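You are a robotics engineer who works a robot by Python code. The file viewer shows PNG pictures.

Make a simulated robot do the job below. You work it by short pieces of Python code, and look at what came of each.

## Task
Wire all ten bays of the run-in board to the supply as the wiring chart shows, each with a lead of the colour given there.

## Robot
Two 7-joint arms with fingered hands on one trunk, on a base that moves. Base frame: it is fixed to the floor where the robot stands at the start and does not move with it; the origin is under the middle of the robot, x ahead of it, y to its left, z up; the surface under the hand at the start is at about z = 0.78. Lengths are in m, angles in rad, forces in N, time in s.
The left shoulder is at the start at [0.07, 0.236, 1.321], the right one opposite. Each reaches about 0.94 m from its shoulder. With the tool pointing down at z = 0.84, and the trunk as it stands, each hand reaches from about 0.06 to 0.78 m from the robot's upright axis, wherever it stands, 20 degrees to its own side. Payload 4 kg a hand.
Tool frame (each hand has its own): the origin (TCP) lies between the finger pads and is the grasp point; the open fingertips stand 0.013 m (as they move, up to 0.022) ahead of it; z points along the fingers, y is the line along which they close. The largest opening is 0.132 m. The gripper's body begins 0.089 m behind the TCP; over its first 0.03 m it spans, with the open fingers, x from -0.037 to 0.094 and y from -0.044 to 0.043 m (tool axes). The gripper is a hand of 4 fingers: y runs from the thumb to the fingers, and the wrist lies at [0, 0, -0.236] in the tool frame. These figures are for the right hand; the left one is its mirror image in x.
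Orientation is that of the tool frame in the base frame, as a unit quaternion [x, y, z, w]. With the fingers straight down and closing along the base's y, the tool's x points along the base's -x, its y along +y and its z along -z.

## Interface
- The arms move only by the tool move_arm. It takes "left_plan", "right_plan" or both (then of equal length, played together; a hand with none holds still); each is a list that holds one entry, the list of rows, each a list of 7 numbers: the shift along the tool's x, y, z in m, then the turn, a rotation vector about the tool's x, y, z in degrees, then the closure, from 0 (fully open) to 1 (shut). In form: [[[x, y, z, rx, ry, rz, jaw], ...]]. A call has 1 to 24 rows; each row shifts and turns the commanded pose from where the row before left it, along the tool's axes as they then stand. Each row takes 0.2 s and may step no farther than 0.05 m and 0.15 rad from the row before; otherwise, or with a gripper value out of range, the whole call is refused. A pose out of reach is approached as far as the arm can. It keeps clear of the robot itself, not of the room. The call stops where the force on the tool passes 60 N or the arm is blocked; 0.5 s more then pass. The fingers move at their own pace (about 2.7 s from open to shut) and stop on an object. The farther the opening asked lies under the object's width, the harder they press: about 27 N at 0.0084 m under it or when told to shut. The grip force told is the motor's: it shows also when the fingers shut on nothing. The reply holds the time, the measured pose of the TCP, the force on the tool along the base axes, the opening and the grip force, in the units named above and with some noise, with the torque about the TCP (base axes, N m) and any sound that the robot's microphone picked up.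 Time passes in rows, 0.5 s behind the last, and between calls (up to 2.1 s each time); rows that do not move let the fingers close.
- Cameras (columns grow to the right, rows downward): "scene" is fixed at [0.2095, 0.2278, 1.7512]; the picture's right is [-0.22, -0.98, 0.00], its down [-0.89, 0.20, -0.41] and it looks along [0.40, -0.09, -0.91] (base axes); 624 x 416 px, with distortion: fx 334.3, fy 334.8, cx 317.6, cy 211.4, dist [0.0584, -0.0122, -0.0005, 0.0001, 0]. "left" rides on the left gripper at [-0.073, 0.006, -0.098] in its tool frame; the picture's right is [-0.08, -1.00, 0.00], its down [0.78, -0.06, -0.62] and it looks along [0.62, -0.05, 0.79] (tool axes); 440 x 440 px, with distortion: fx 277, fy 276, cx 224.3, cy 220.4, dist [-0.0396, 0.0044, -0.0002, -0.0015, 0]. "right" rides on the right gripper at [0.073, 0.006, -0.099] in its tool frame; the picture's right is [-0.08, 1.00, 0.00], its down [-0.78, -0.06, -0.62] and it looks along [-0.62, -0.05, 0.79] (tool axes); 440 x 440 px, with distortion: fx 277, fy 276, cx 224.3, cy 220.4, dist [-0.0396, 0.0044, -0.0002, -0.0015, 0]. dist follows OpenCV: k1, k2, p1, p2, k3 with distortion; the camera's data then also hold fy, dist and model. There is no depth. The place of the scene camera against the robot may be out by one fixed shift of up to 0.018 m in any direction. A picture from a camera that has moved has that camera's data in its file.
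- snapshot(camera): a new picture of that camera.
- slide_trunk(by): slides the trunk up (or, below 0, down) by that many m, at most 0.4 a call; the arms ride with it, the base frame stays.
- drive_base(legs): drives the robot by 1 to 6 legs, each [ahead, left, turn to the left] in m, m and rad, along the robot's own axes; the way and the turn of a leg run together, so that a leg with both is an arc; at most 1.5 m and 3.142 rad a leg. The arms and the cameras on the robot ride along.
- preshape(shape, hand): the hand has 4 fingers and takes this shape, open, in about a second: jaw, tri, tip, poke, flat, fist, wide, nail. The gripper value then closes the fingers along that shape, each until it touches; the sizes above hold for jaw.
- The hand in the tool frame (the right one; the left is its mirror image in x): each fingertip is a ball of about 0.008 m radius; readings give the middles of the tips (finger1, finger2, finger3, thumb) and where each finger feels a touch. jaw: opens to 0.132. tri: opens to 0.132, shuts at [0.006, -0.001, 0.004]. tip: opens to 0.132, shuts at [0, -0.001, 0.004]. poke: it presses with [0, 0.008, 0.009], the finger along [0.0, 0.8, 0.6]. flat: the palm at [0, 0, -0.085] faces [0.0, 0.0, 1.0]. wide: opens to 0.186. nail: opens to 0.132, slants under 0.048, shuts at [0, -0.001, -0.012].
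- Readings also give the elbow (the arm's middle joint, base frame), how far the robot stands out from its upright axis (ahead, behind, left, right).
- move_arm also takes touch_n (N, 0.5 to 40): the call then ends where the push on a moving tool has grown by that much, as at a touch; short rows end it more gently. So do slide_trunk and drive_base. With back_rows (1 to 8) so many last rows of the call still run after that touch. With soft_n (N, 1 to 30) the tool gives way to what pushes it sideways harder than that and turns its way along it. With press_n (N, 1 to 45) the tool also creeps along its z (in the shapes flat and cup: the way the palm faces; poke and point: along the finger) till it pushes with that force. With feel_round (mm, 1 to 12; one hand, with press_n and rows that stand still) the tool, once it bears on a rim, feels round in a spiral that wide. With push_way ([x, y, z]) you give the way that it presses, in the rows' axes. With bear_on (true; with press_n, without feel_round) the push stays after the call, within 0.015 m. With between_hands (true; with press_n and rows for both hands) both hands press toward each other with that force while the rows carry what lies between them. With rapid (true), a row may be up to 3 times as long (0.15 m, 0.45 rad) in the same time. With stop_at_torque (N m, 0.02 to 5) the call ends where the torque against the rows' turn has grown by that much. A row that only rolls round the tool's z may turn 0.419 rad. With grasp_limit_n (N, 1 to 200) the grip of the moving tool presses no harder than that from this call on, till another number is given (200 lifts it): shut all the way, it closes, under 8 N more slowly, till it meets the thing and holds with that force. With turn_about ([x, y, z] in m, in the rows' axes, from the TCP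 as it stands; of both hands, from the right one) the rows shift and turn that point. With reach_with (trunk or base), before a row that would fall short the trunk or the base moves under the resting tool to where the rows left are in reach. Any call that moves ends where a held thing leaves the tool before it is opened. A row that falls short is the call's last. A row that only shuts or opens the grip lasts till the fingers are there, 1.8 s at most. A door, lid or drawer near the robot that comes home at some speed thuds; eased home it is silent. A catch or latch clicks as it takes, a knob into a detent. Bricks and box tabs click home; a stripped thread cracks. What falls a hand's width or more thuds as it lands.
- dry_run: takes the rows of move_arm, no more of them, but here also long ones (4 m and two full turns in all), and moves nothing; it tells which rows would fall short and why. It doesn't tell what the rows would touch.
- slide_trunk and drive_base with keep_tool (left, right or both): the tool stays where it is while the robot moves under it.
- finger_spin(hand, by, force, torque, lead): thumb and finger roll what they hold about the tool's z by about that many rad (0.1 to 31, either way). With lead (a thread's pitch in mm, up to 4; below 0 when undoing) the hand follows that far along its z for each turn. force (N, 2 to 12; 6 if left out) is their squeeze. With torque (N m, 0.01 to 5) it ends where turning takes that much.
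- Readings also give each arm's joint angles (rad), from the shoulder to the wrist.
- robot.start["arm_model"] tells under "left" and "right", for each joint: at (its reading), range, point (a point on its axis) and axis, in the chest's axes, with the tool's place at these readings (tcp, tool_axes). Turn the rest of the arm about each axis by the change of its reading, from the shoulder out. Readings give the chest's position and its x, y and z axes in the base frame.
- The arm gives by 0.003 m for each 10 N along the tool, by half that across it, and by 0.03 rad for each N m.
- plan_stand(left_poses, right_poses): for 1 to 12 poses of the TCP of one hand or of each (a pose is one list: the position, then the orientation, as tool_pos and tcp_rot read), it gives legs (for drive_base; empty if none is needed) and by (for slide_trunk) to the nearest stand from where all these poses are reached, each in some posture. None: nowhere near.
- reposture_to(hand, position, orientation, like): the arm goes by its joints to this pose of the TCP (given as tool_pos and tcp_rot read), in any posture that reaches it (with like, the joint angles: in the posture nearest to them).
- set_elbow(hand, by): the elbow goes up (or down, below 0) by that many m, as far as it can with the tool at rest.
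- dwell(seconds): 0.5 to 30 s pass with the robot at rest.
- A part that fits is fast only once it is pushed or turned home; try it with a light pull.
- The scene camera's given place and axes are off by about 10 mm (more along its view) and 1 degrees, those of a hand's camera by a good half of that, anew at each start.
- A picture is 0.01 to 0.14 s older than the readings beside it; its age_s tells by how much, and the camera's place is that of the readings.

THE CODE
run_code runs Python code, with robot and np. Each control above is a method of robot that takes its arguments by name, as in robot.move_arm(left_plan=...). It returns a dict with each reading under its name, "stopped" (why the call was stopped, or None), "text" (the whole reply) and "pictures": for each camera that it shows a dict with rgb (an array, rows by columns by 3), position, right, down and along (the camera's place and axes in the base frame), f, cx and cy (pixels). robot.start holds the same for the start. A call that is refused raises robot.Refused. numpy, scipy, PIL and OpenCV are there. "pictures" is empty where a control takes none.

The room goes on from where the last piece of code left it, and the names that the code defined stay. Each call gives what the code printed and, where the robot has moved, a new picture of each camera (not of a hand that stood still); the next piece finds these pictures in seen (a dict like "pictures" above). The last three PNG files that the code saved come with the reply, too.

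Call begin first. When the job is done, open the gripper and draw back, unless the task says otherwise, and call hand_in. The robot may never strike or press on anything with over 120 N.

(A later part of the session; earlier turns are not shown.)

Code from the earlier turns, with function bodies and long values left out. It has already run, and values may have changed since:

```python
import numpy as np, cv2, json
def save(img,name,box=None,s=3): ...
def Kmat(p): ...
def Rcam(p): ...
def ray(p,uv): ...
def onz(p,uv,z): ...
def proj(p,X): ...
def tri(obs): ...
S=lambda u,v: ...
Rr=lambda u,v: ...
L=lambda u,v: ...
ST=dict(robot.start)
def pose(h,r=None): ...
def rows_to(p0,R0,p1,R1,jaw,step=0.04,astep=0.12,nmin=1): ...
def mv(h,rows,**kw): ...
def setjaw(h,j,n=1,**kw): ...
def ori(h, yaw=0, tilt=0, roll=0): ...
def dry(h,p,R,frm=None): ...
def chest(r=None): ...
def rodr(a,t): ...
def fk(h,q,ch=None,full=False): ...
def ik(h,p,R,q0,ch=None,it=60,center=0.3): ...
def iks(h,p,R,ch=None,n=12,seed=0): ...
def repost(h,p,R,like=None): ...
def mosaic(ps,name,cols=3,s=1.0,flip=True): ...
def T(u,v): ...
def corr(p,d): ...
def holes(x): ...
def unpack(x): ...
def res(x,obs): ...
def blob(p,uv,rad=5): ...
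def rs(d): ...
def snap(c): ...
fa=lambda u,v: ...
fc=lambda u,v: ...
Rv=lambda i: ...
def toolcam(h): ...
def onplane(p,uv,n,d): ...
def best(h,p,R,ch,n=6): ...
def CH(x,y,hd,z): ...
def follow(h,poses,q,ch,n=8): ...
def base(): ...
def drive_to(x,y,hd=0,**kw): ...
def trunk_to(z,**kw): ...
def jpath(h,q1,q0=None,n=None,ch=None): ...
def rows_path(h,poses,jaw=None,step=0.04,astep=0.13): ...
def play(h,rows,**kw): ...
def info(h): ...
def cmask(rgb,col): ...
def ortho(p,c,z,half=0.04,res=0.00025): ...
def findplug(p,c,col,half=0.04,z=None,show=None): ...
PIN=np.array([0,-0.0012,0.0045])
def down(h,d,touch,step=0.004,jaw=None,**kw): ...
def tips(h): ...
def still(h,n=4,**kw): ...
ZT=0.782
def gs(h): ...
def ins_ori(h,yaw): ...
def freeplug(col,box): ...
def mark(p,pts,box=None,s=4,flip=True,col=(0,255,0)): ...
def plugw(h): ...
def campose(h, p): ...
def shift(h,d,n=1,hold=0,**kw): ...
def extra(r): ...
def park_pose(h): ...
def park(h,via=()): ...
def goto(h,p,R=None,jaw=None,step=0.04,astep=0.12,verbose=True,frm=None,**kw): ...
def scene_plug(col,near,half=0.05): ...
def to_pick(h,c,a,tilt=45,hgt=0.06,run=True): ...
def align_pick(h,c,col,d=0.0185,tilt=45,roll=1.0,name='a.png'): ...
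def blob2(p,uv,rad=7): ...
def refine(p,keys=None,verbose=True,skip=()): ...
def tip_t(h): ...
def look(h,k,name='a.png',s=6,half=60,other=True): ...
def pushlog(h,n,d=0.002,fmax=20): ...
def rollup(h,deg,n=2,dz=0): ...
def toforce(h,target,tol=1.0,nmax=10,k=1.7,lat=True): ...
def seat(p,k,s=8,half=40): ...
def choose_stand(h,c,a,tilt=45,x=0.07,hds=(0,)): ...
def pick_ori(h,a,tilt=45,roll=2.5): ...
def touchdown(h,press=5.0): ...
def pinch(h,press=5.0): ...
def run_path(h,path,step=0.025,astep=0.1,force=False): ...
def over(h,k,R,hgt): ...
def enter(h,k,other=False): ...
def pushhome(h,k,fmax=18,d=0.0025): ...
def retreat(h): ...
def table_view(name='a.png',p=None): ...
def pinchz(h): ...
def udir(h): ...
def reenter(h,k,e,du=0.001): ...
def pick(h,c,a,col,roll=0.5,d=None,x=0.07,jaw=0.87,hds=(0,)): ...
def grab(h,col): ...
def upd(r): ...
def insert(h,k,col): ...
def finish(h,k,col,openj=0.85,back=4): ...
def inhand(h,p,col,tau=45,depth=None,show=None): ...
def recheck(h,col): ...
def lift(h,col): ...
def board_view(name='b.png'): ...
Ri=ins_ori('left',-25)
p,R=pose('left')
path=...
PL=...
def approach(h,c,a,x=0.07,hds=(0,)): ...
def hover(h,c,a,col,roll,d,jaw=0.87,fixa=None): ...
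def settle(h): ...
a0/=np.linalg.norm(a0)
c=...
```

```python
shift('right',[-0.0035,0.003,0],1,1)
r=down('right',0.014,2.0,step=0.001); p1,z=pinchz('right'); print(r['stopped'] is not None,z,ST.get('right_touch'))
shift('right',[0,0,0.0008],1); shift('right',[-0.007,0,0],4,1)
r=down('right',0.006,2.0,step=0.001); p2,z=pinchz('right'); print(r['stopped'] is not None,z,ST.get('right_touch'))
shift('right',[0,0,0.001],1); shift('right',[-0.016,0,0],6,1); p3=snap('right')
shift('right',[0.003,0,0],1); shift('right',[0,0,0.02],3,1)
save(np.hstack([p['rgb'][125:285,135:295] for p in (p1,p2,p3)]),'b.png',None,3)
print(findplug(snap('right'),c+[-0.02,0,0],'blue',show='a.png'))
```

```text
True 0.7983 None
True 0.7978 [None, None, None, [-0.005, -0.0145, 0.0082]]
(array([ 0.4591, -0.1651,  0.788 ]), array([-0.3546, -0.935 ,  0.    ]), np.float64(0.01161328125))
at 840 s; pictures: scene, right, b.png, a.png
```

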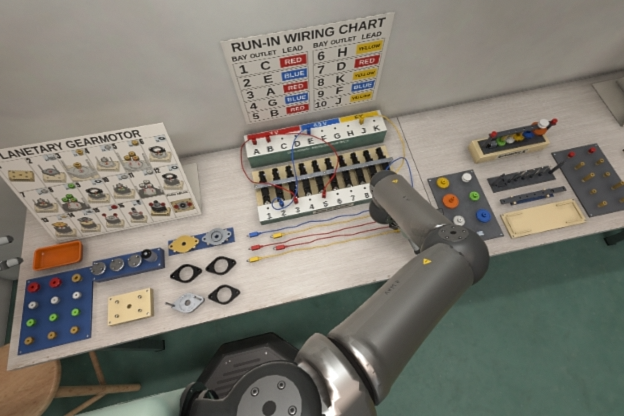

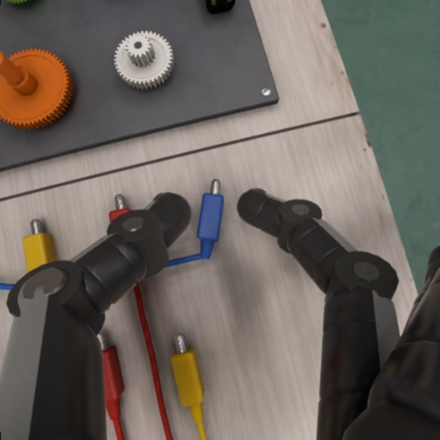

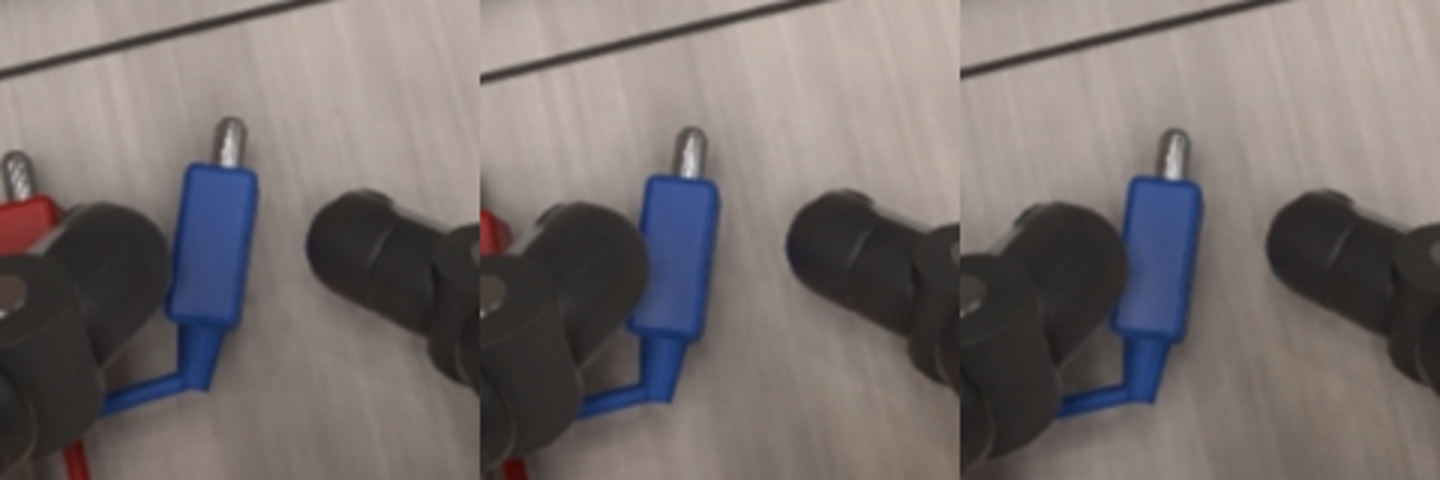

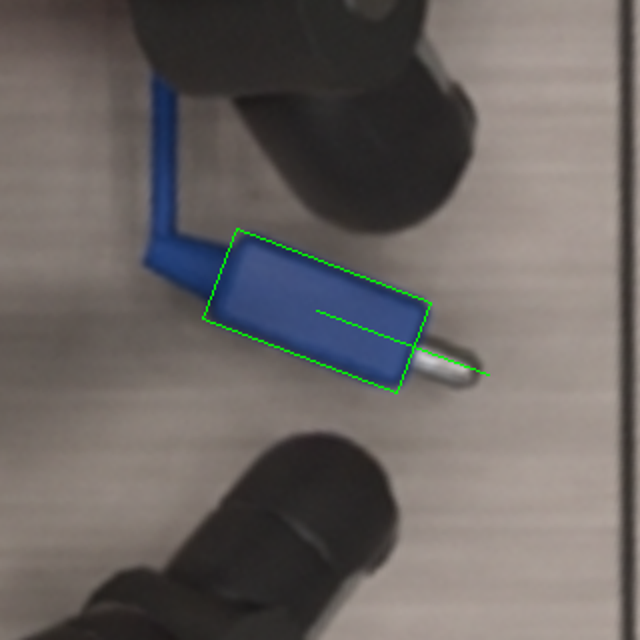

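```python
c,a=hover('right',np.array([0.459,-0.165,0.788]),np.array([-0.355,-0.935,0]),'blue',2.0,0.0185); info('right')
z=settle('right')
if z<0.793: grab('right','blue')
```

```text
plug [ 0.4591 -0.1651  0.788 ] [-0.3541 -0.9352  0.    ] 0.0116
plug [ 0.4577 -0.1638  0.788 ] [-0.3643 -0.9313  0.    ] 0.0112
plug [ 0.459  -0.1642  0.788 ] [-0.3636 -0.9316  0.    ] 0.0113 rest [0.0004 0.0009 0.    ]
right [0.4627, -0.1578, 0.8078] q [1.031, 0.942, -1.677, 0.944, -1.358, -0.635, -1.018] el [0.3354, 0.0356, 1.2131] F [0.6, 0.6, -0.5] w 0.0167 grip 0.0
touch True tips z [0.8225 0.7928 0.7898 0.7921] touch None
pinch z 0.7914 [0.19, -1.14, 7.31] [-0.1, -0.09, -0.01] [0.8216 0.7924 0.7888 0.7907]
850.3 [ 0.023   0.0827  0.0014  0.0001  0.0113  0.0053 -0.0229  0.0923 -0.0042 -0.0003 -0.0136  0.0045] 4.6 0.0074 [None, [-0.0005, 0.0052, 0.0045], [-0.027, 0.0931, -0.0003], [-0.0026, -0.0116, 0.0094]]
z 0.7921 [1.08, 0.15, 8.73] [0.15, 0.24, -0.07]
853.7 [ 0.024   0.0779  0.0047 -0.0007  0.0106  0.0044 -0.0228  0.0894 -0.0012  0.0003 -0.0127  0.0029] 12.4 0.007 [None, [-0.0001, 0.0057, 0.0053], None, [0.0, -0.0065, 0.0045]]
inhand front 0.0182 lat -0.0007 slope -0.058 width 0.0112
at 854 s; pictures: scene, right, a.png, b.png
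```

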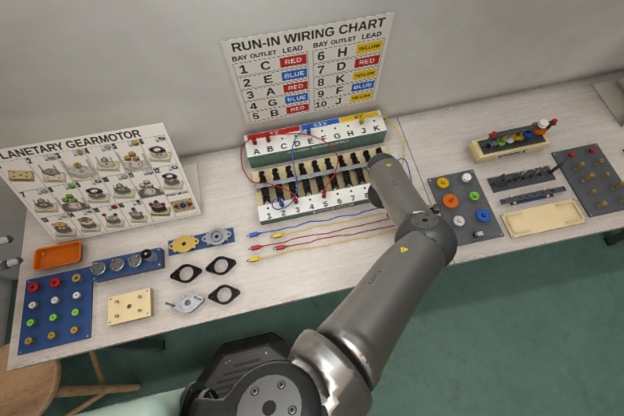

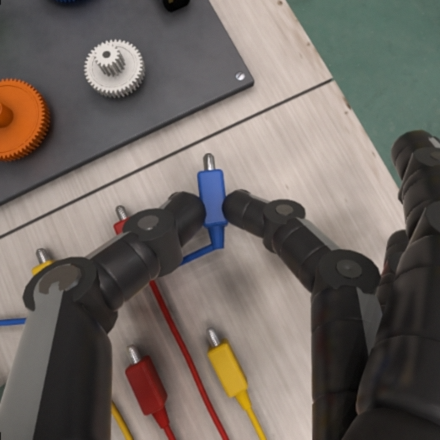

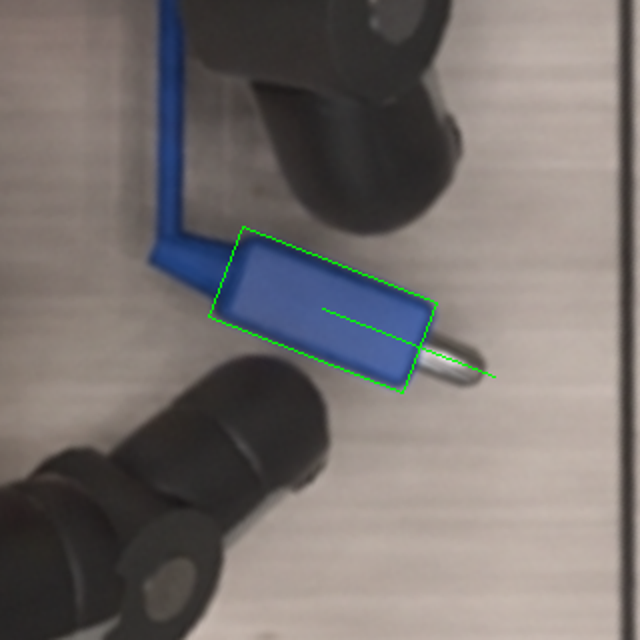

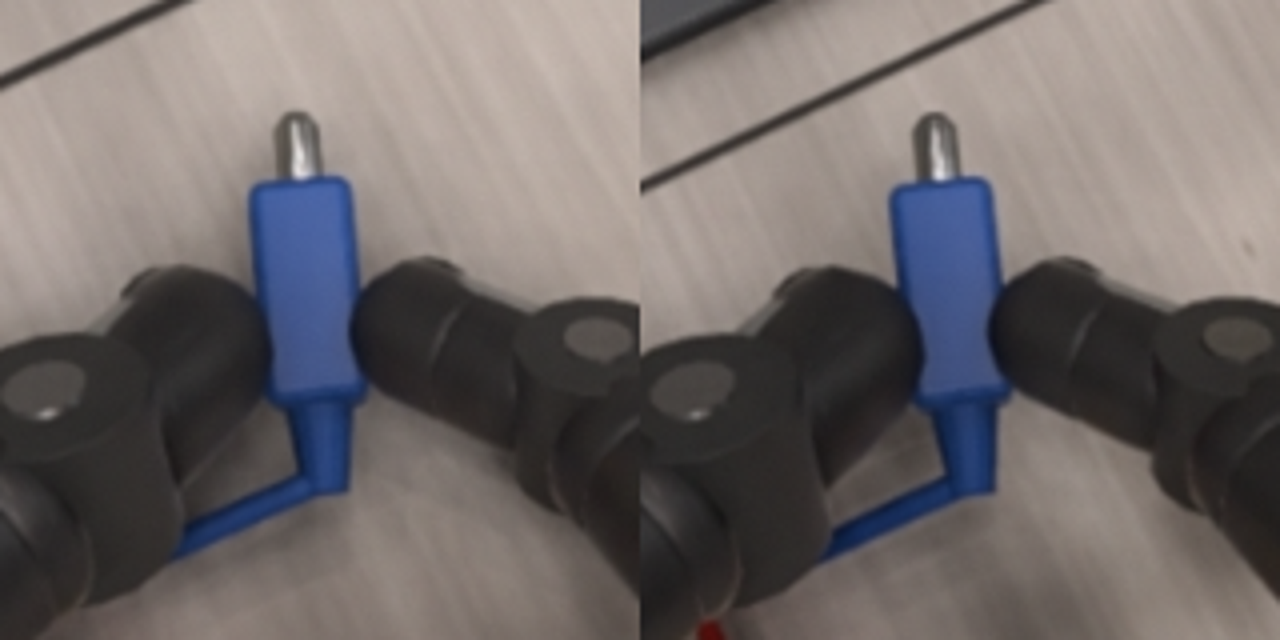

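```python
Ri=ins_ori('right',25); p,R=pose('right')
path=[(p+[0.01,0.0,0.07],R),([0.51,-0.15,0.99],ori('right',65,15)),([0.58,-0.12,1.06],ori('right',45,-20)),([0.65,-0.05,1.10],Ri)]
if run_path('right',path):
    drive_to(0.10,0.40,keep_tool='right')
    if run_path('right',[([0.72,0.10,1.09],Ri),([0.76,0.22,1.02],Ri),([0.78,0.20,0.98],Ri),([0.82,0.12,0.975],Ri),(over('right','F',Ri,0.07),Ri),(over('right','F',Ri,0.03),Ri)]):
        recheck('right','blue'); e,ps=look('right','F',other=False)
```

```text
right [0.6519, -0.0515, 1.1018] q [1.777, 1.546, -1.792, 1.408, -0.867, 0.44, -0.391] el [0.1797, -0.052, 1.3334] F [0.8, -0.7, 0.3] w 0.0063 grip 12.3
base [0.0998, 0.3983, 0.004] None
right [0.8446, 0.0774, 0.914] q [1.349, 0.897, -1.868, 1.267, -0.295, 0.072, 0.012] el [0.4021, -0.0886, 1.2708] F [-1.3, -0.5, -0.9] w 0.0064 grip 11.8
inhand front 0.0182 lat -0.0008 slope -0.056 width 0.0109
holes ['C', 'D', 'F', 'G'] shift [-0.0003  0.0002 -0.0008] res 0.17
tip-hole [-0.0014  0.0013  0.03  ] axis [-0.0023  0.0012 -1.    ]
at 868 s; pictures: scene, right, left, a.png
```

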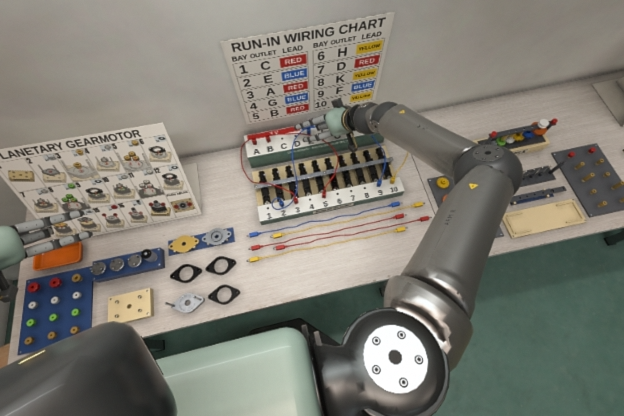

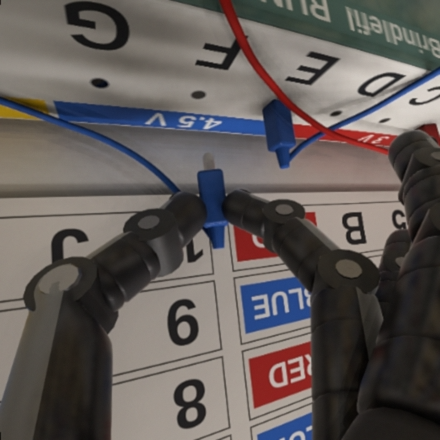

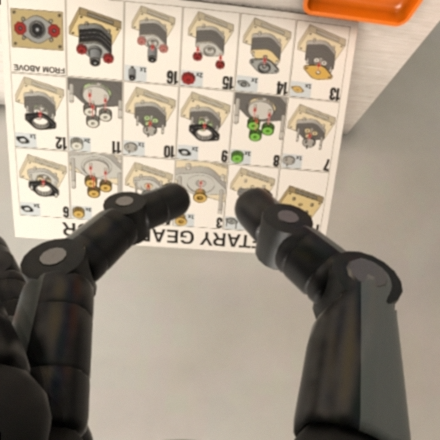

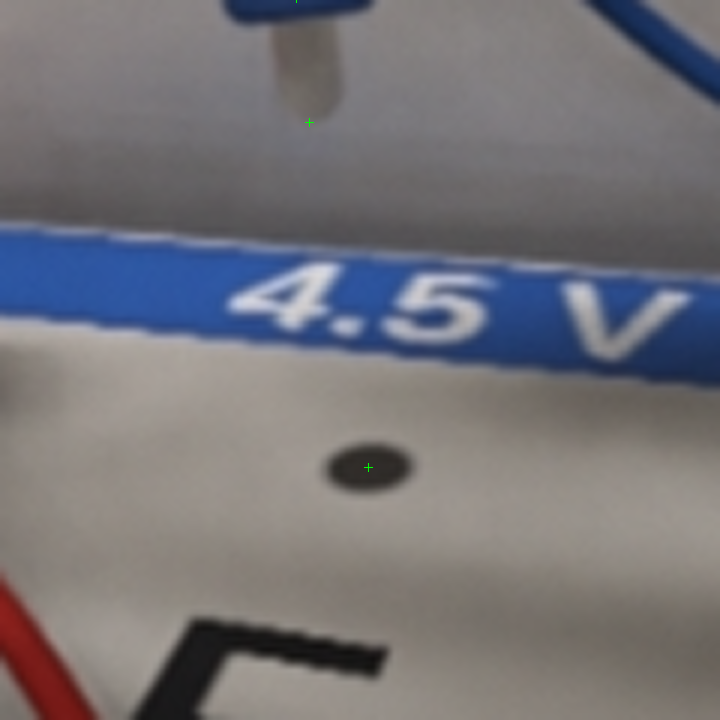

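```python
if insert('right','F','blue') and finish('right','F','blue'):
    retreat('right'); pv=snap('right'); drive_to(0.06,0.12); PL=table_view()
```

```text
holes ['C', 'D', 'F', 'G'] shift [-0.0003  0.0002 -0.0008] res 0.18
tip-hole [-0.0014  0.0014  0.03  ] axis [-0.0023  0.0013 -1.    ]
holes ['D', 'F', 'G'] shift [-0.0011 -0.0001 -0.0009] res 0.17
tip-hole [-0.0003 -0.0021  0.0083] axis [-0.0039  0.0016 -1.    ]
holes ['D', 'F', 'G'] shift [-0.0002 -0.0006 -0.0002] res 0.13
tip-hole [-0.0006  0.0002  0.004 ] axis [-0.0019  0.     -1.    ]
touch True [-0.26  0.22  0.37] [None, [-0.0001, 0.0058, 0.0053], None, [0.0005, -0.006, 0.0038]]
holes ['D', 'G'] shift [-0.0008 -0.0006 -0.0007] res 0.11
tip-hole [-0.001  -0.0007 -0.0019] axis [-0.0037  0.0012 -1.    ]
0.8:3/1 2.4:5/1 2.9:7/2 3.6:10/3 4.4:13/3 4.9:16/5 10.0:15/6 10.3:18/7
holes ['D', 'G'] shift [-0.0004  0.0001 -0.0021] res 0.10
tip-hole [ 0.0006 -0.0005 -0.0106] axis [ 0.0065  0.0051 -1.    ]
toforce 0.5 [(0.8722, np.float64(11.4)), (0.874, np.float64(3.6)), (0.8747, np.float64(2.4)), (0.8747, np.float64(2.4)), (0.8738, np.float64(1.2))] [-0.92 -0.34  1.16]
toforce -3 [(0.874, np.float64(-1.9)), (0.874, np.float64(-3.0))] [-0.24 -0.27 -2.97]
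reseat [-2.02, -0.32, 9.56]
toforce 2.5 [(0.8728, np.float64(5.7)), (0.873, np.float64(3.2))] [ 0.35 -0.59  3.23]
open 0.0198 [-0.04, -0.31, 1.4] HELD
None [-0.6, 0.3, -0.3]
right [0.5713, 0.0429, 1.0804] q [1.641, 1.534, -1.592, 2.438, -1.197, -0.431, 0.82] el [0.215, -0.1837, 1.3377] F [0.1, -0.6, 0.0] w 0.0197 grip 0.1
base [0.055, 0.1175, -0.004] None
0 yellow [ 0.491 -0.084] [ 0.05 -1.  ]
1 red [ 0.509 -0.166] [ 0.02 -1.  ]
2 red [ 0.534 -0.094] [ 0.02 -1.  ]
3 yellow [ 0.558 -0.164] [ 0.05 -1.  ]
4 blue [ 0.576 -0.094] [ 0.03 -1.  ]
5 yellow [0.496 0.364] [0.01 1.  ]
6 red [0.516 0.283] [0.04 1.  ]
7 red [0.532 0.355] [-0.  1.]
8 yellow [0.554 0.284] [-0.02  1.  ]
9 blue [0.574 0.354] [0.04 1.  ]
at 904 s; pictures: scene, right, left, b.png, c.png, a.png
```

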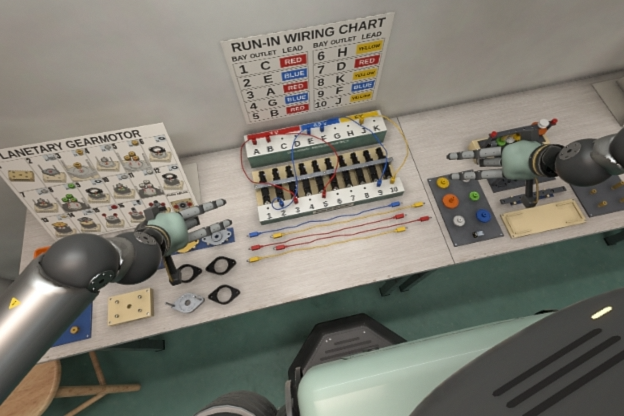

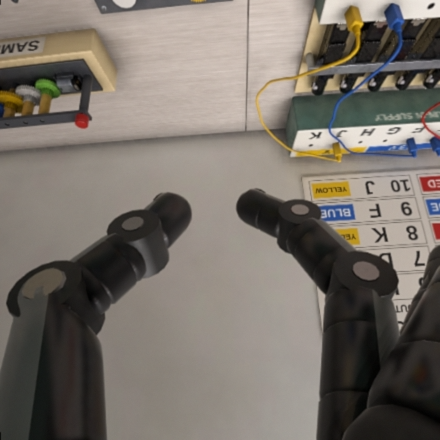

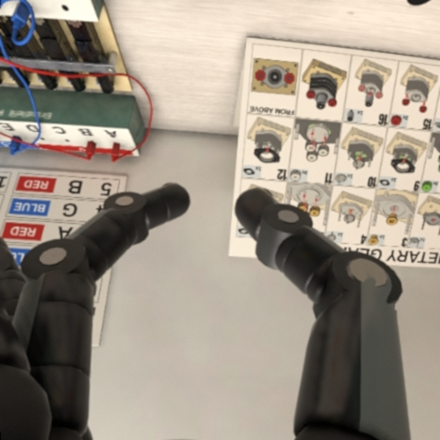

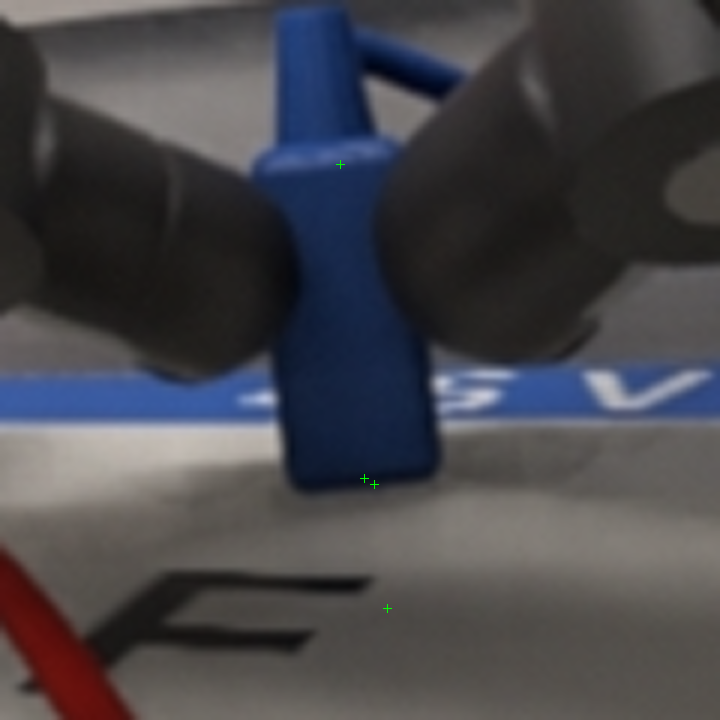

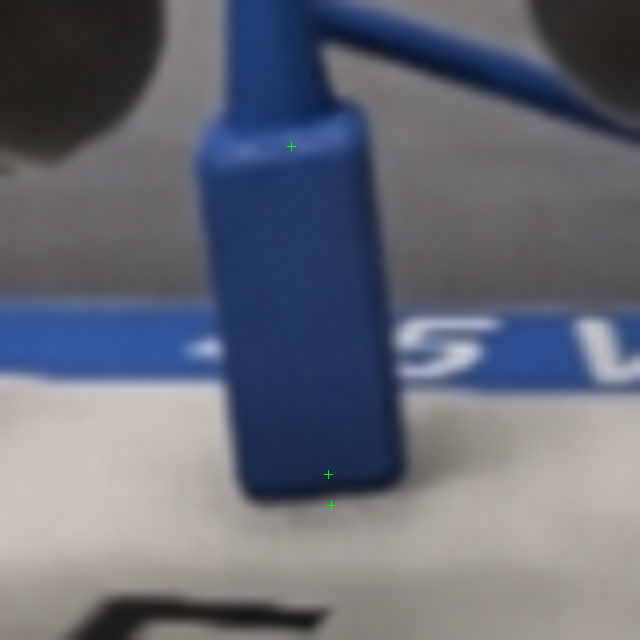

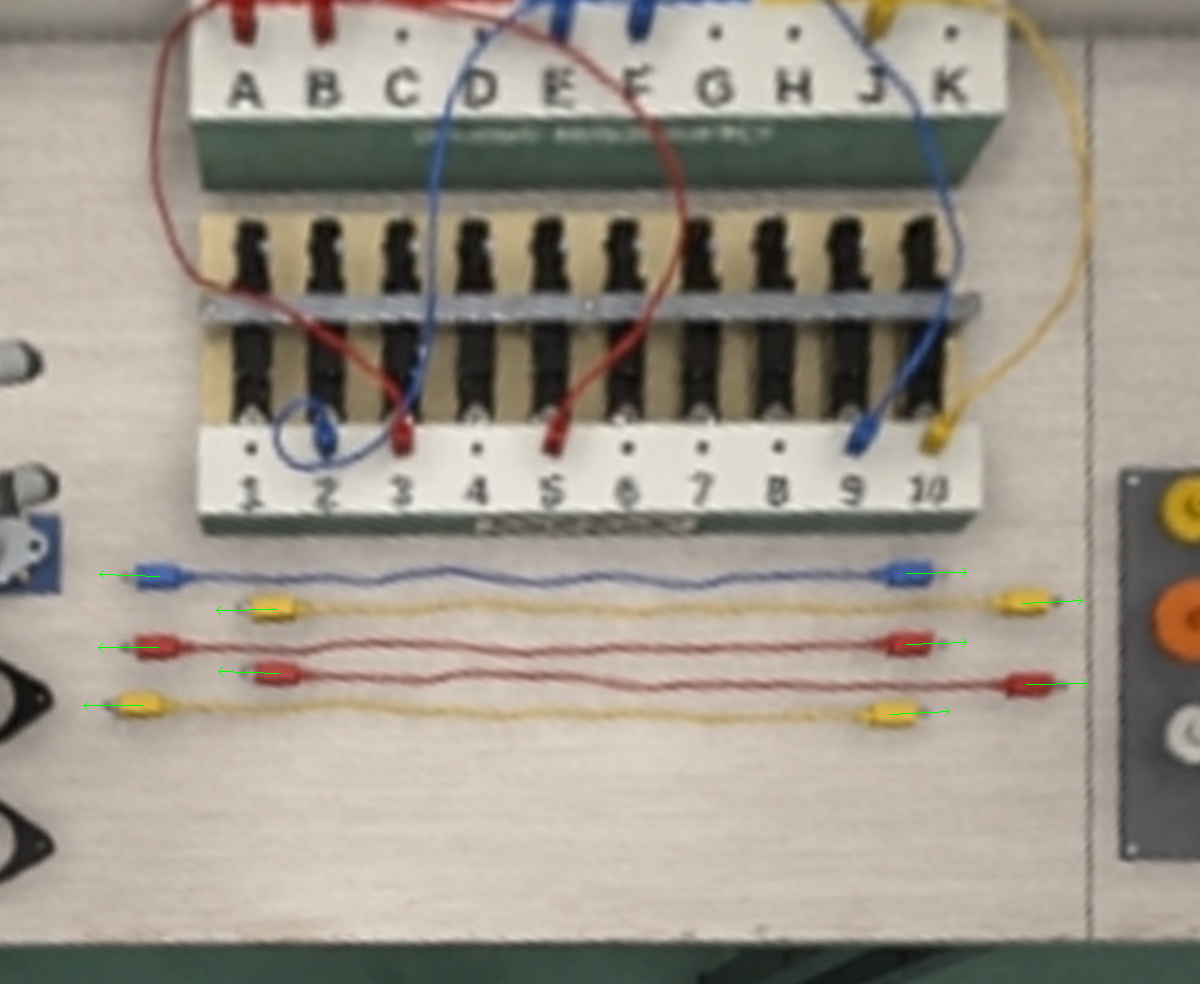

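```python
def pushhome(h,k,fmax=18,d=0.0025):
    z0=pose(h)[0][2]; rolled=0; log=[]; after=0
    for i in range(18):
        r=shift(h,[0,0,-d],1,3); F=np.array(r[h+'_mean force']); z=r[h+'_tool_pos'][2]; tc=r.get(h+'_touch') or [None]*4
        sp=tc[0] is not None or tc[2] is not None; tq=np.linalg.norm(r[h+'_ft_torque'][:2])
        log.append('%.1f:%.0f/%.0f%s'%((z0-z)*1000,F[2],np.linalg.norm(F[:2]),'s%.2f'%tq if sp else ''))
        if r['stopped'] or extra(r): print(r['stopped'],extra(r))
        if r['stopped'] or r[h+'_finger_force']<5: break
        if sp and tq>0.12 and rolled<4.5:
            rollup(h,1.6,2); rolled+=1.6; log.append('roll'); F=np.array(ST[h+'_mean force'])
        after+=(z0-z>0.0068)
        if (F[2]>fmax and after>=2) or F[2]>25 or z0-z>0.0128: break
    print(' '.join(log)); e,ps=look(h,k,'b.png',other=False); return e
def nudge(h,c,dist=0.013,dirv=(-1,0,0)):
    dirv=np.array(dirv,float)
    shift(h,dirv*0.001,1,1)
    r=down(h,0.016,2.0,step=0.001); p1,z=pinchz(h); print('nudge touch',r['stopped'] is not None,z,ST.get(h+'_touch'))
    shift(h,[0,0,0.001],1); shift(h,dirv*(dist+0.002),6,1); p3=snap(h)
    shift(h,-dirv*0.002,1); shift(h,[0,0,0.025],3,1)
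    save(np.hstack([p['rgb'][125:285,135:295] for p in (p1,p3)]),'c.png',None,3); return c+dirv*dist
c,a=PL[0][1],PL[0][2]
if approach('right',c,a):
    c,a=hover('right',c,a,'yellow',2.0,0.0145)
    c=nudge('right',c)
    c,a=hover('right',c,a,'yellow',2.0,0.0185)
    z=settle('right')
    if z<0.793: grab('right','yellow')
```

```text
[(np.float64(0.11), np.float64(0.416), 0, np.float64(1.79)), (np.float64(0.21), np.float64(0.466), 0, np.float64(1.73)), (np.float64(0.32), np.float64(0.516), 0, np.float64(1.64)), (np.float64(0.4), np.float64(0.566), 0, np.float64(1.52)), (np.float64(0.33), np.float64(0.616), 0, np.float64(1.38)), (np.float64(0.46), np.float64(0.666), 0, np.float64(1.25))]
base [0.0723, 0.6623, -0.002] None
[ 0.35  1.16 -0.67  1.28 -0.98 -1.07 -1.87] 0.0 0.48
every row is in reach
[[0.58, 0.26, 1.07], [0.61, 0.22, 1.06], [0.63, 0.18, 1.03], [0.64, 0.13, 1.01], [0.63, 0.08, 0.98], [0.61, 0.03, 0.93], [0.56, -0.02, 0.89], [0.49, -0.07, 0.84]]
right [0.4907, -0.0672, 0.8414] q [1.262, 1.169, -2.025, 1.286, -0.988, -0.698, -1.361] el [0.2924, 0.1194, 1.2776] F [0.0, 0.5, -0.4] w 0.0236 grip 0.1
plug [ 0.4896 -0.0853  0.788 ] [ 0.019  -0.9998  0.    ] 0.0116
plug [ 0.4889 -0.085   0.788 ] [ 0.0186 -0.9998  0.    ] 0.0118
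plug [ 0.4896 -0.0839  0.788 ] [ 0.0147 -0.9999  0.    ] 0.0117 rest [-0.0004  0.0002  0.    ]
nudge touch True 0.7928 None
plug [ 0.4761 -0.0844  0.788 ] [-0.1069 -0.9943  0.    ] 0.0119
plug [ 0.4771 -0.0842  0.788 ] [-0.1284 -0.9917  0.    ] 0.0119
plug [ 0.4769 -0.0853  0.788 ] [-0.1261 -0.992   0.    ] 0.0118 rest [ 0.0006 -0.0008  0.    ]
touch True tips z [0.8222 0.7916 0.788  0.791 ] touch [None, None, None, [-0.0061, -0.02, 0.015]]
pinch z 0.7915 [0.41, -0.17, 4.42] [-0.02, -0.04, -0.04] [0.8218 0.7914 0.7874 0.791 ]
932.9 [ 0.0231  0.0834  0.0017 -0.0002  0.0113  0.0056 -0.0228  0.0917 -0.004  -0.0004 -0.014   0.0037] 5.0 0.0067 [None, [-0.0001, 0.0064, 0.0042], [-0.0271, 0.0912, 0.0], [0.0005, -0.0065, 0.0046]]
z 0.7921 [-0.82, 0.54, 4.95] [0.19, 0.44, -0.01]
936.6 [ 0.0226  0.0777  0.0032 -0.0005  0.011   0.0061 -0.023   0.0868 -0.0003  0.0007 -0.013   0.0039] 11.7 0.0052 [None, [-0.0008, 0.0053, 0.0052], None, [0.0003, -0.0069, 0.0031]]
inhand front 0.0170 lat -0.0011 slope -0.063 width 0.0115
at 937 s; pictures: scene, right, left, c.png, a.png, b.png
```

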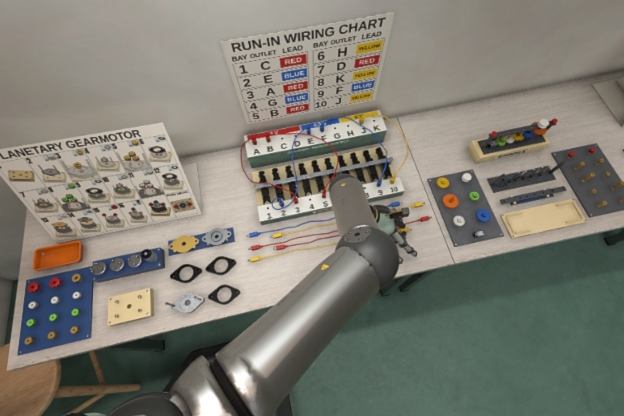

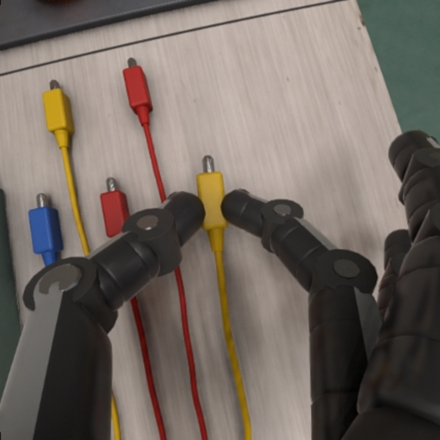

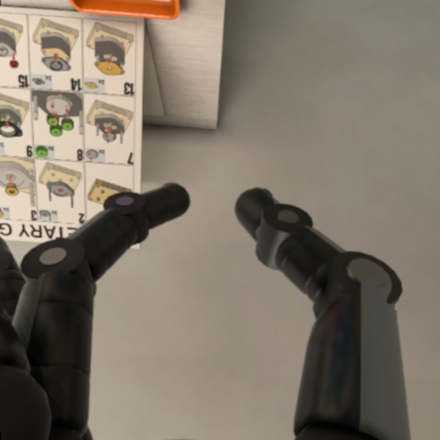

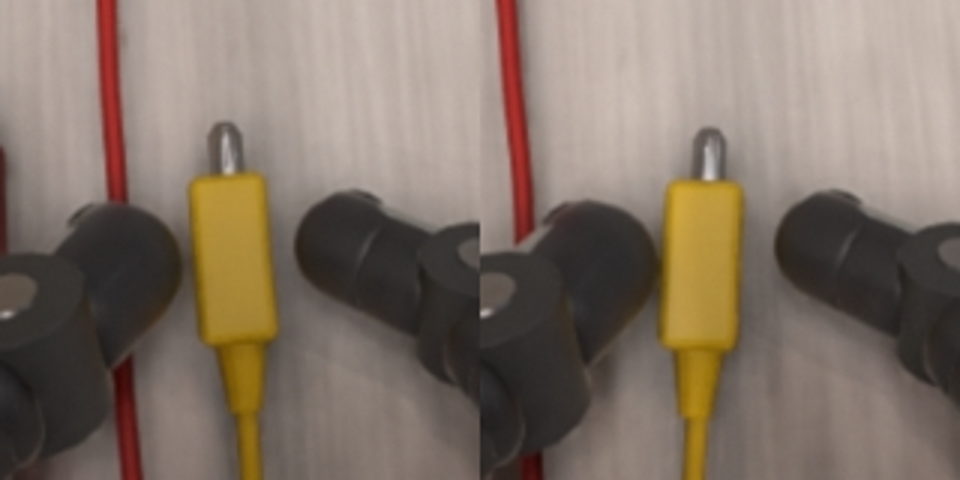

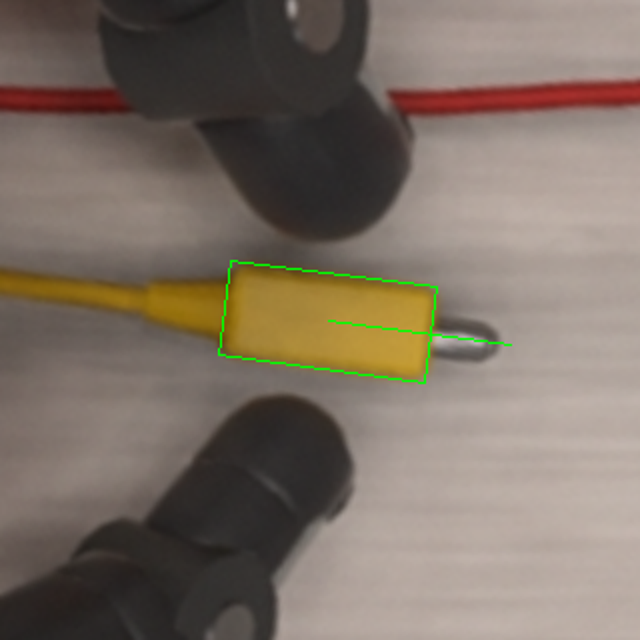

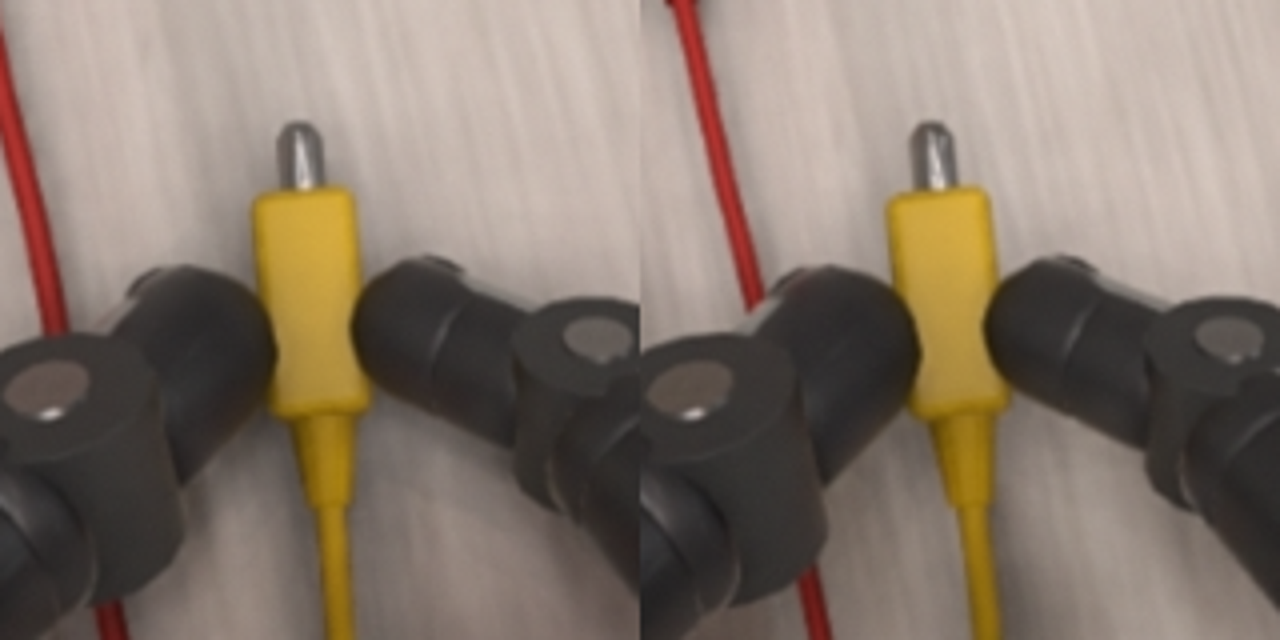

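```python
def grab(h,col):
    r=setjaw(h,1.0,3,grasp_limit_n=3.5); upd(robot.dwell(seconds=0.5)); gs(h); print('z',pinchz(h)[1],ST[h+'_mean force'],ST[h+'_ft_torque']); lift(h,col)
Ri=ins_ori('right',25); p,R=pose('right')
path=[(p+[0.01,0.03,0.06],R),([0.52,0.01,0.96],ori('right',70,15)),([0.57,0.05,0.97],ori('right',45,-20)),([0.61,0.07,0.95],Ri),(over('right','6',Ri,0.06),Ri),(over('right','6',Ri,0.025),Ri)]
if run_path('right',path):
    recheck('right','yellow'); e,ps=look('right','6',other=False)
```

```text
right [0.6307, 0.0735, 0.871] q [0.977, 1.354, -1.702, 1.168, -0.126, 0.534, -0.274] el [0.2239, 0.0947, 1.2713] F [-0.7, 0.2, -0.2] w 0.0045 grip 12.4
inhand front 0.0172 lat -0.0011 slope -0.066 width 0.0116
holes ['4', '6', '7'] shift [-0.0003  0.0001 -0.0009] res 0.19
tip-hole [-0.0006 -0.0026  0.0232] axis [-0.0002 -0.0037 -1.    ]
at 943 s; pictures: scene, right, a.png
```

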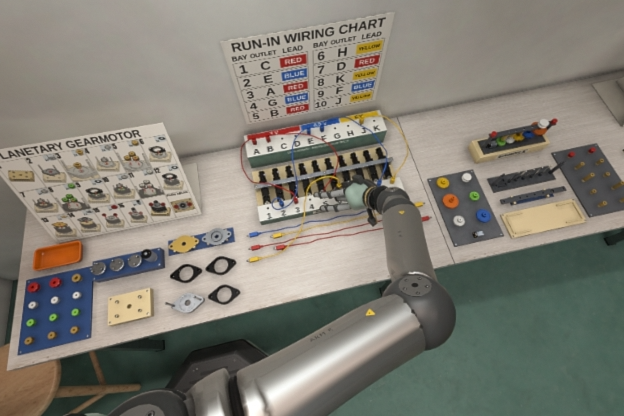

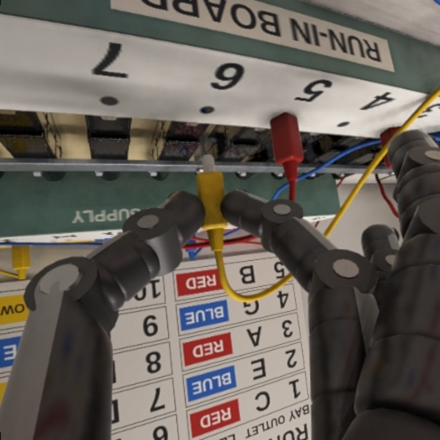

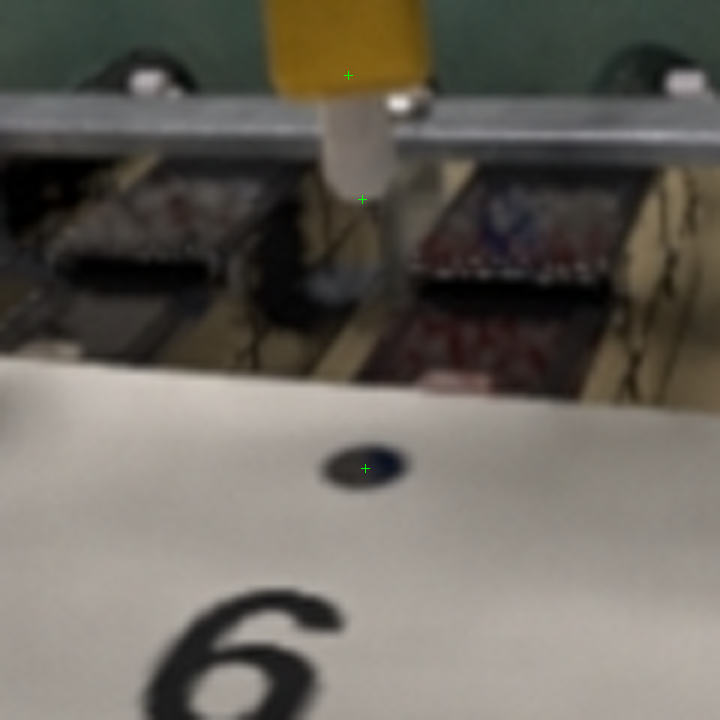

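```python
if insert('right','6','yellow') and finish('right','6','yellow'):
    retreat('right'); drive_to(0.06,0.12); PL=table_view()
```

```text
holes ['4', '6', '7'] shift [-0.0003  0.0001 -0.0009] res 0.19
tip-hole [-0.0006 -0.0026  0.0232] axis [-0.0002 -0.0037 -1.    ]
holes ['4', '6', '7'] shift [-0.001  -0.0006 -0.0001] res 0.13
tip-hole [0.0002 0.0016 0.0095] axis [-0.0004 -0.0029 -1.    ]
holes ['4', '6', '7'] shift [-0.0007 -0.0002  0.    ] res 0.19
tip-hole [-0.0011  0.0006  0.0038] axis [ 0.0012 -0.0027 -1.    ]
holes ['4', '6', '7'] shift [-0.0002 -0.0012 -0.0011] res 0.26
tip-hole [-0.0003  0.0003  0.0036] axis [ 0.0005 -0.0038 -1.    ]
touch True [-0.62  0.76 -0.3 ] [None, [-0.0004, 0.0056, 0.0055], None, [-0.0004, -0.0072, 0.0043]]
holes ['4', '7'] shift [-0.0003 -0.0003 -0.0004] res 0.04
tip-hole [ 0.0003 -0.0013 -0.0019] axis [ 0.     -0.0023 -1.    ]
0.7:3/1 2.3:5/2 3.1:9/2 3.1:11/3 7.5:9/3 8.6:11/3 8.9:16/5 9.4:19/6
holes ['7'] shift [-0.0002 -0.0012 -0.0011] res 0.07
tip-hole [ 0.0007 -0.0014 -0.0115] axis [ 0.0142 -0.0042 -0.9999]
toforce 0.5 [(0.836, np.float64(12.6)), (0.8356, np.float64(3.4)), (0.8356, np.float64(2.4)), (0.8369, np.float64(0.7))] [-0.31  0.85  0.73]
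toforce -3 [(0.8371, np.float64(-1.2)), (0.837, np.float64(-2.8))] [-0.09 -0.43 -2.85]
reseat [-2.39, -1.72, 11.51]
toforce 2.5 [(0.836, np.float64(6.9)), (0.8363, np.float64(2.8))] [ 0.21 -1.11  2.83]
open 0.0203 [0.48, -0.5, 1.03] HELD
None [-0.5, 1.0, 0.1]
right [0.5407, 0.3023, 1.0794] q [1.194, 1.548, -1.145, 2.447, -1.197, -0.438, 0.806] el [0.1813, 0.0772, 1.3333] F [-1.1, -0.3, 0.2] w 0.0203 grip 0.1
base [0.0632, 0.1088, 0.003] None
0 red [ 0.509 -0.167] [ 0.07 -1.  ]
1 red [ 0.534 -0.094] [ 0.03 -1.  ]
2 yellow [ 0.558 -0.164] [ 0.05 -1.  ]
3 blue [ 0.576 -0.094] [ 0.02 -1.  ]
4 yellow [0.496 0.364] [0.06 1.  ]
5 red [0.516 0.282] [0.04 1.  ]
6 red [0.532 0.355] [-0.  1.]
7 yellow [0.554 0.285] [-0.  1.]
8 blue [0.574 0.354] [0.03 1.  ]
at 979 s; pictures: scene, right, left, b.png, c.png, a.png
```

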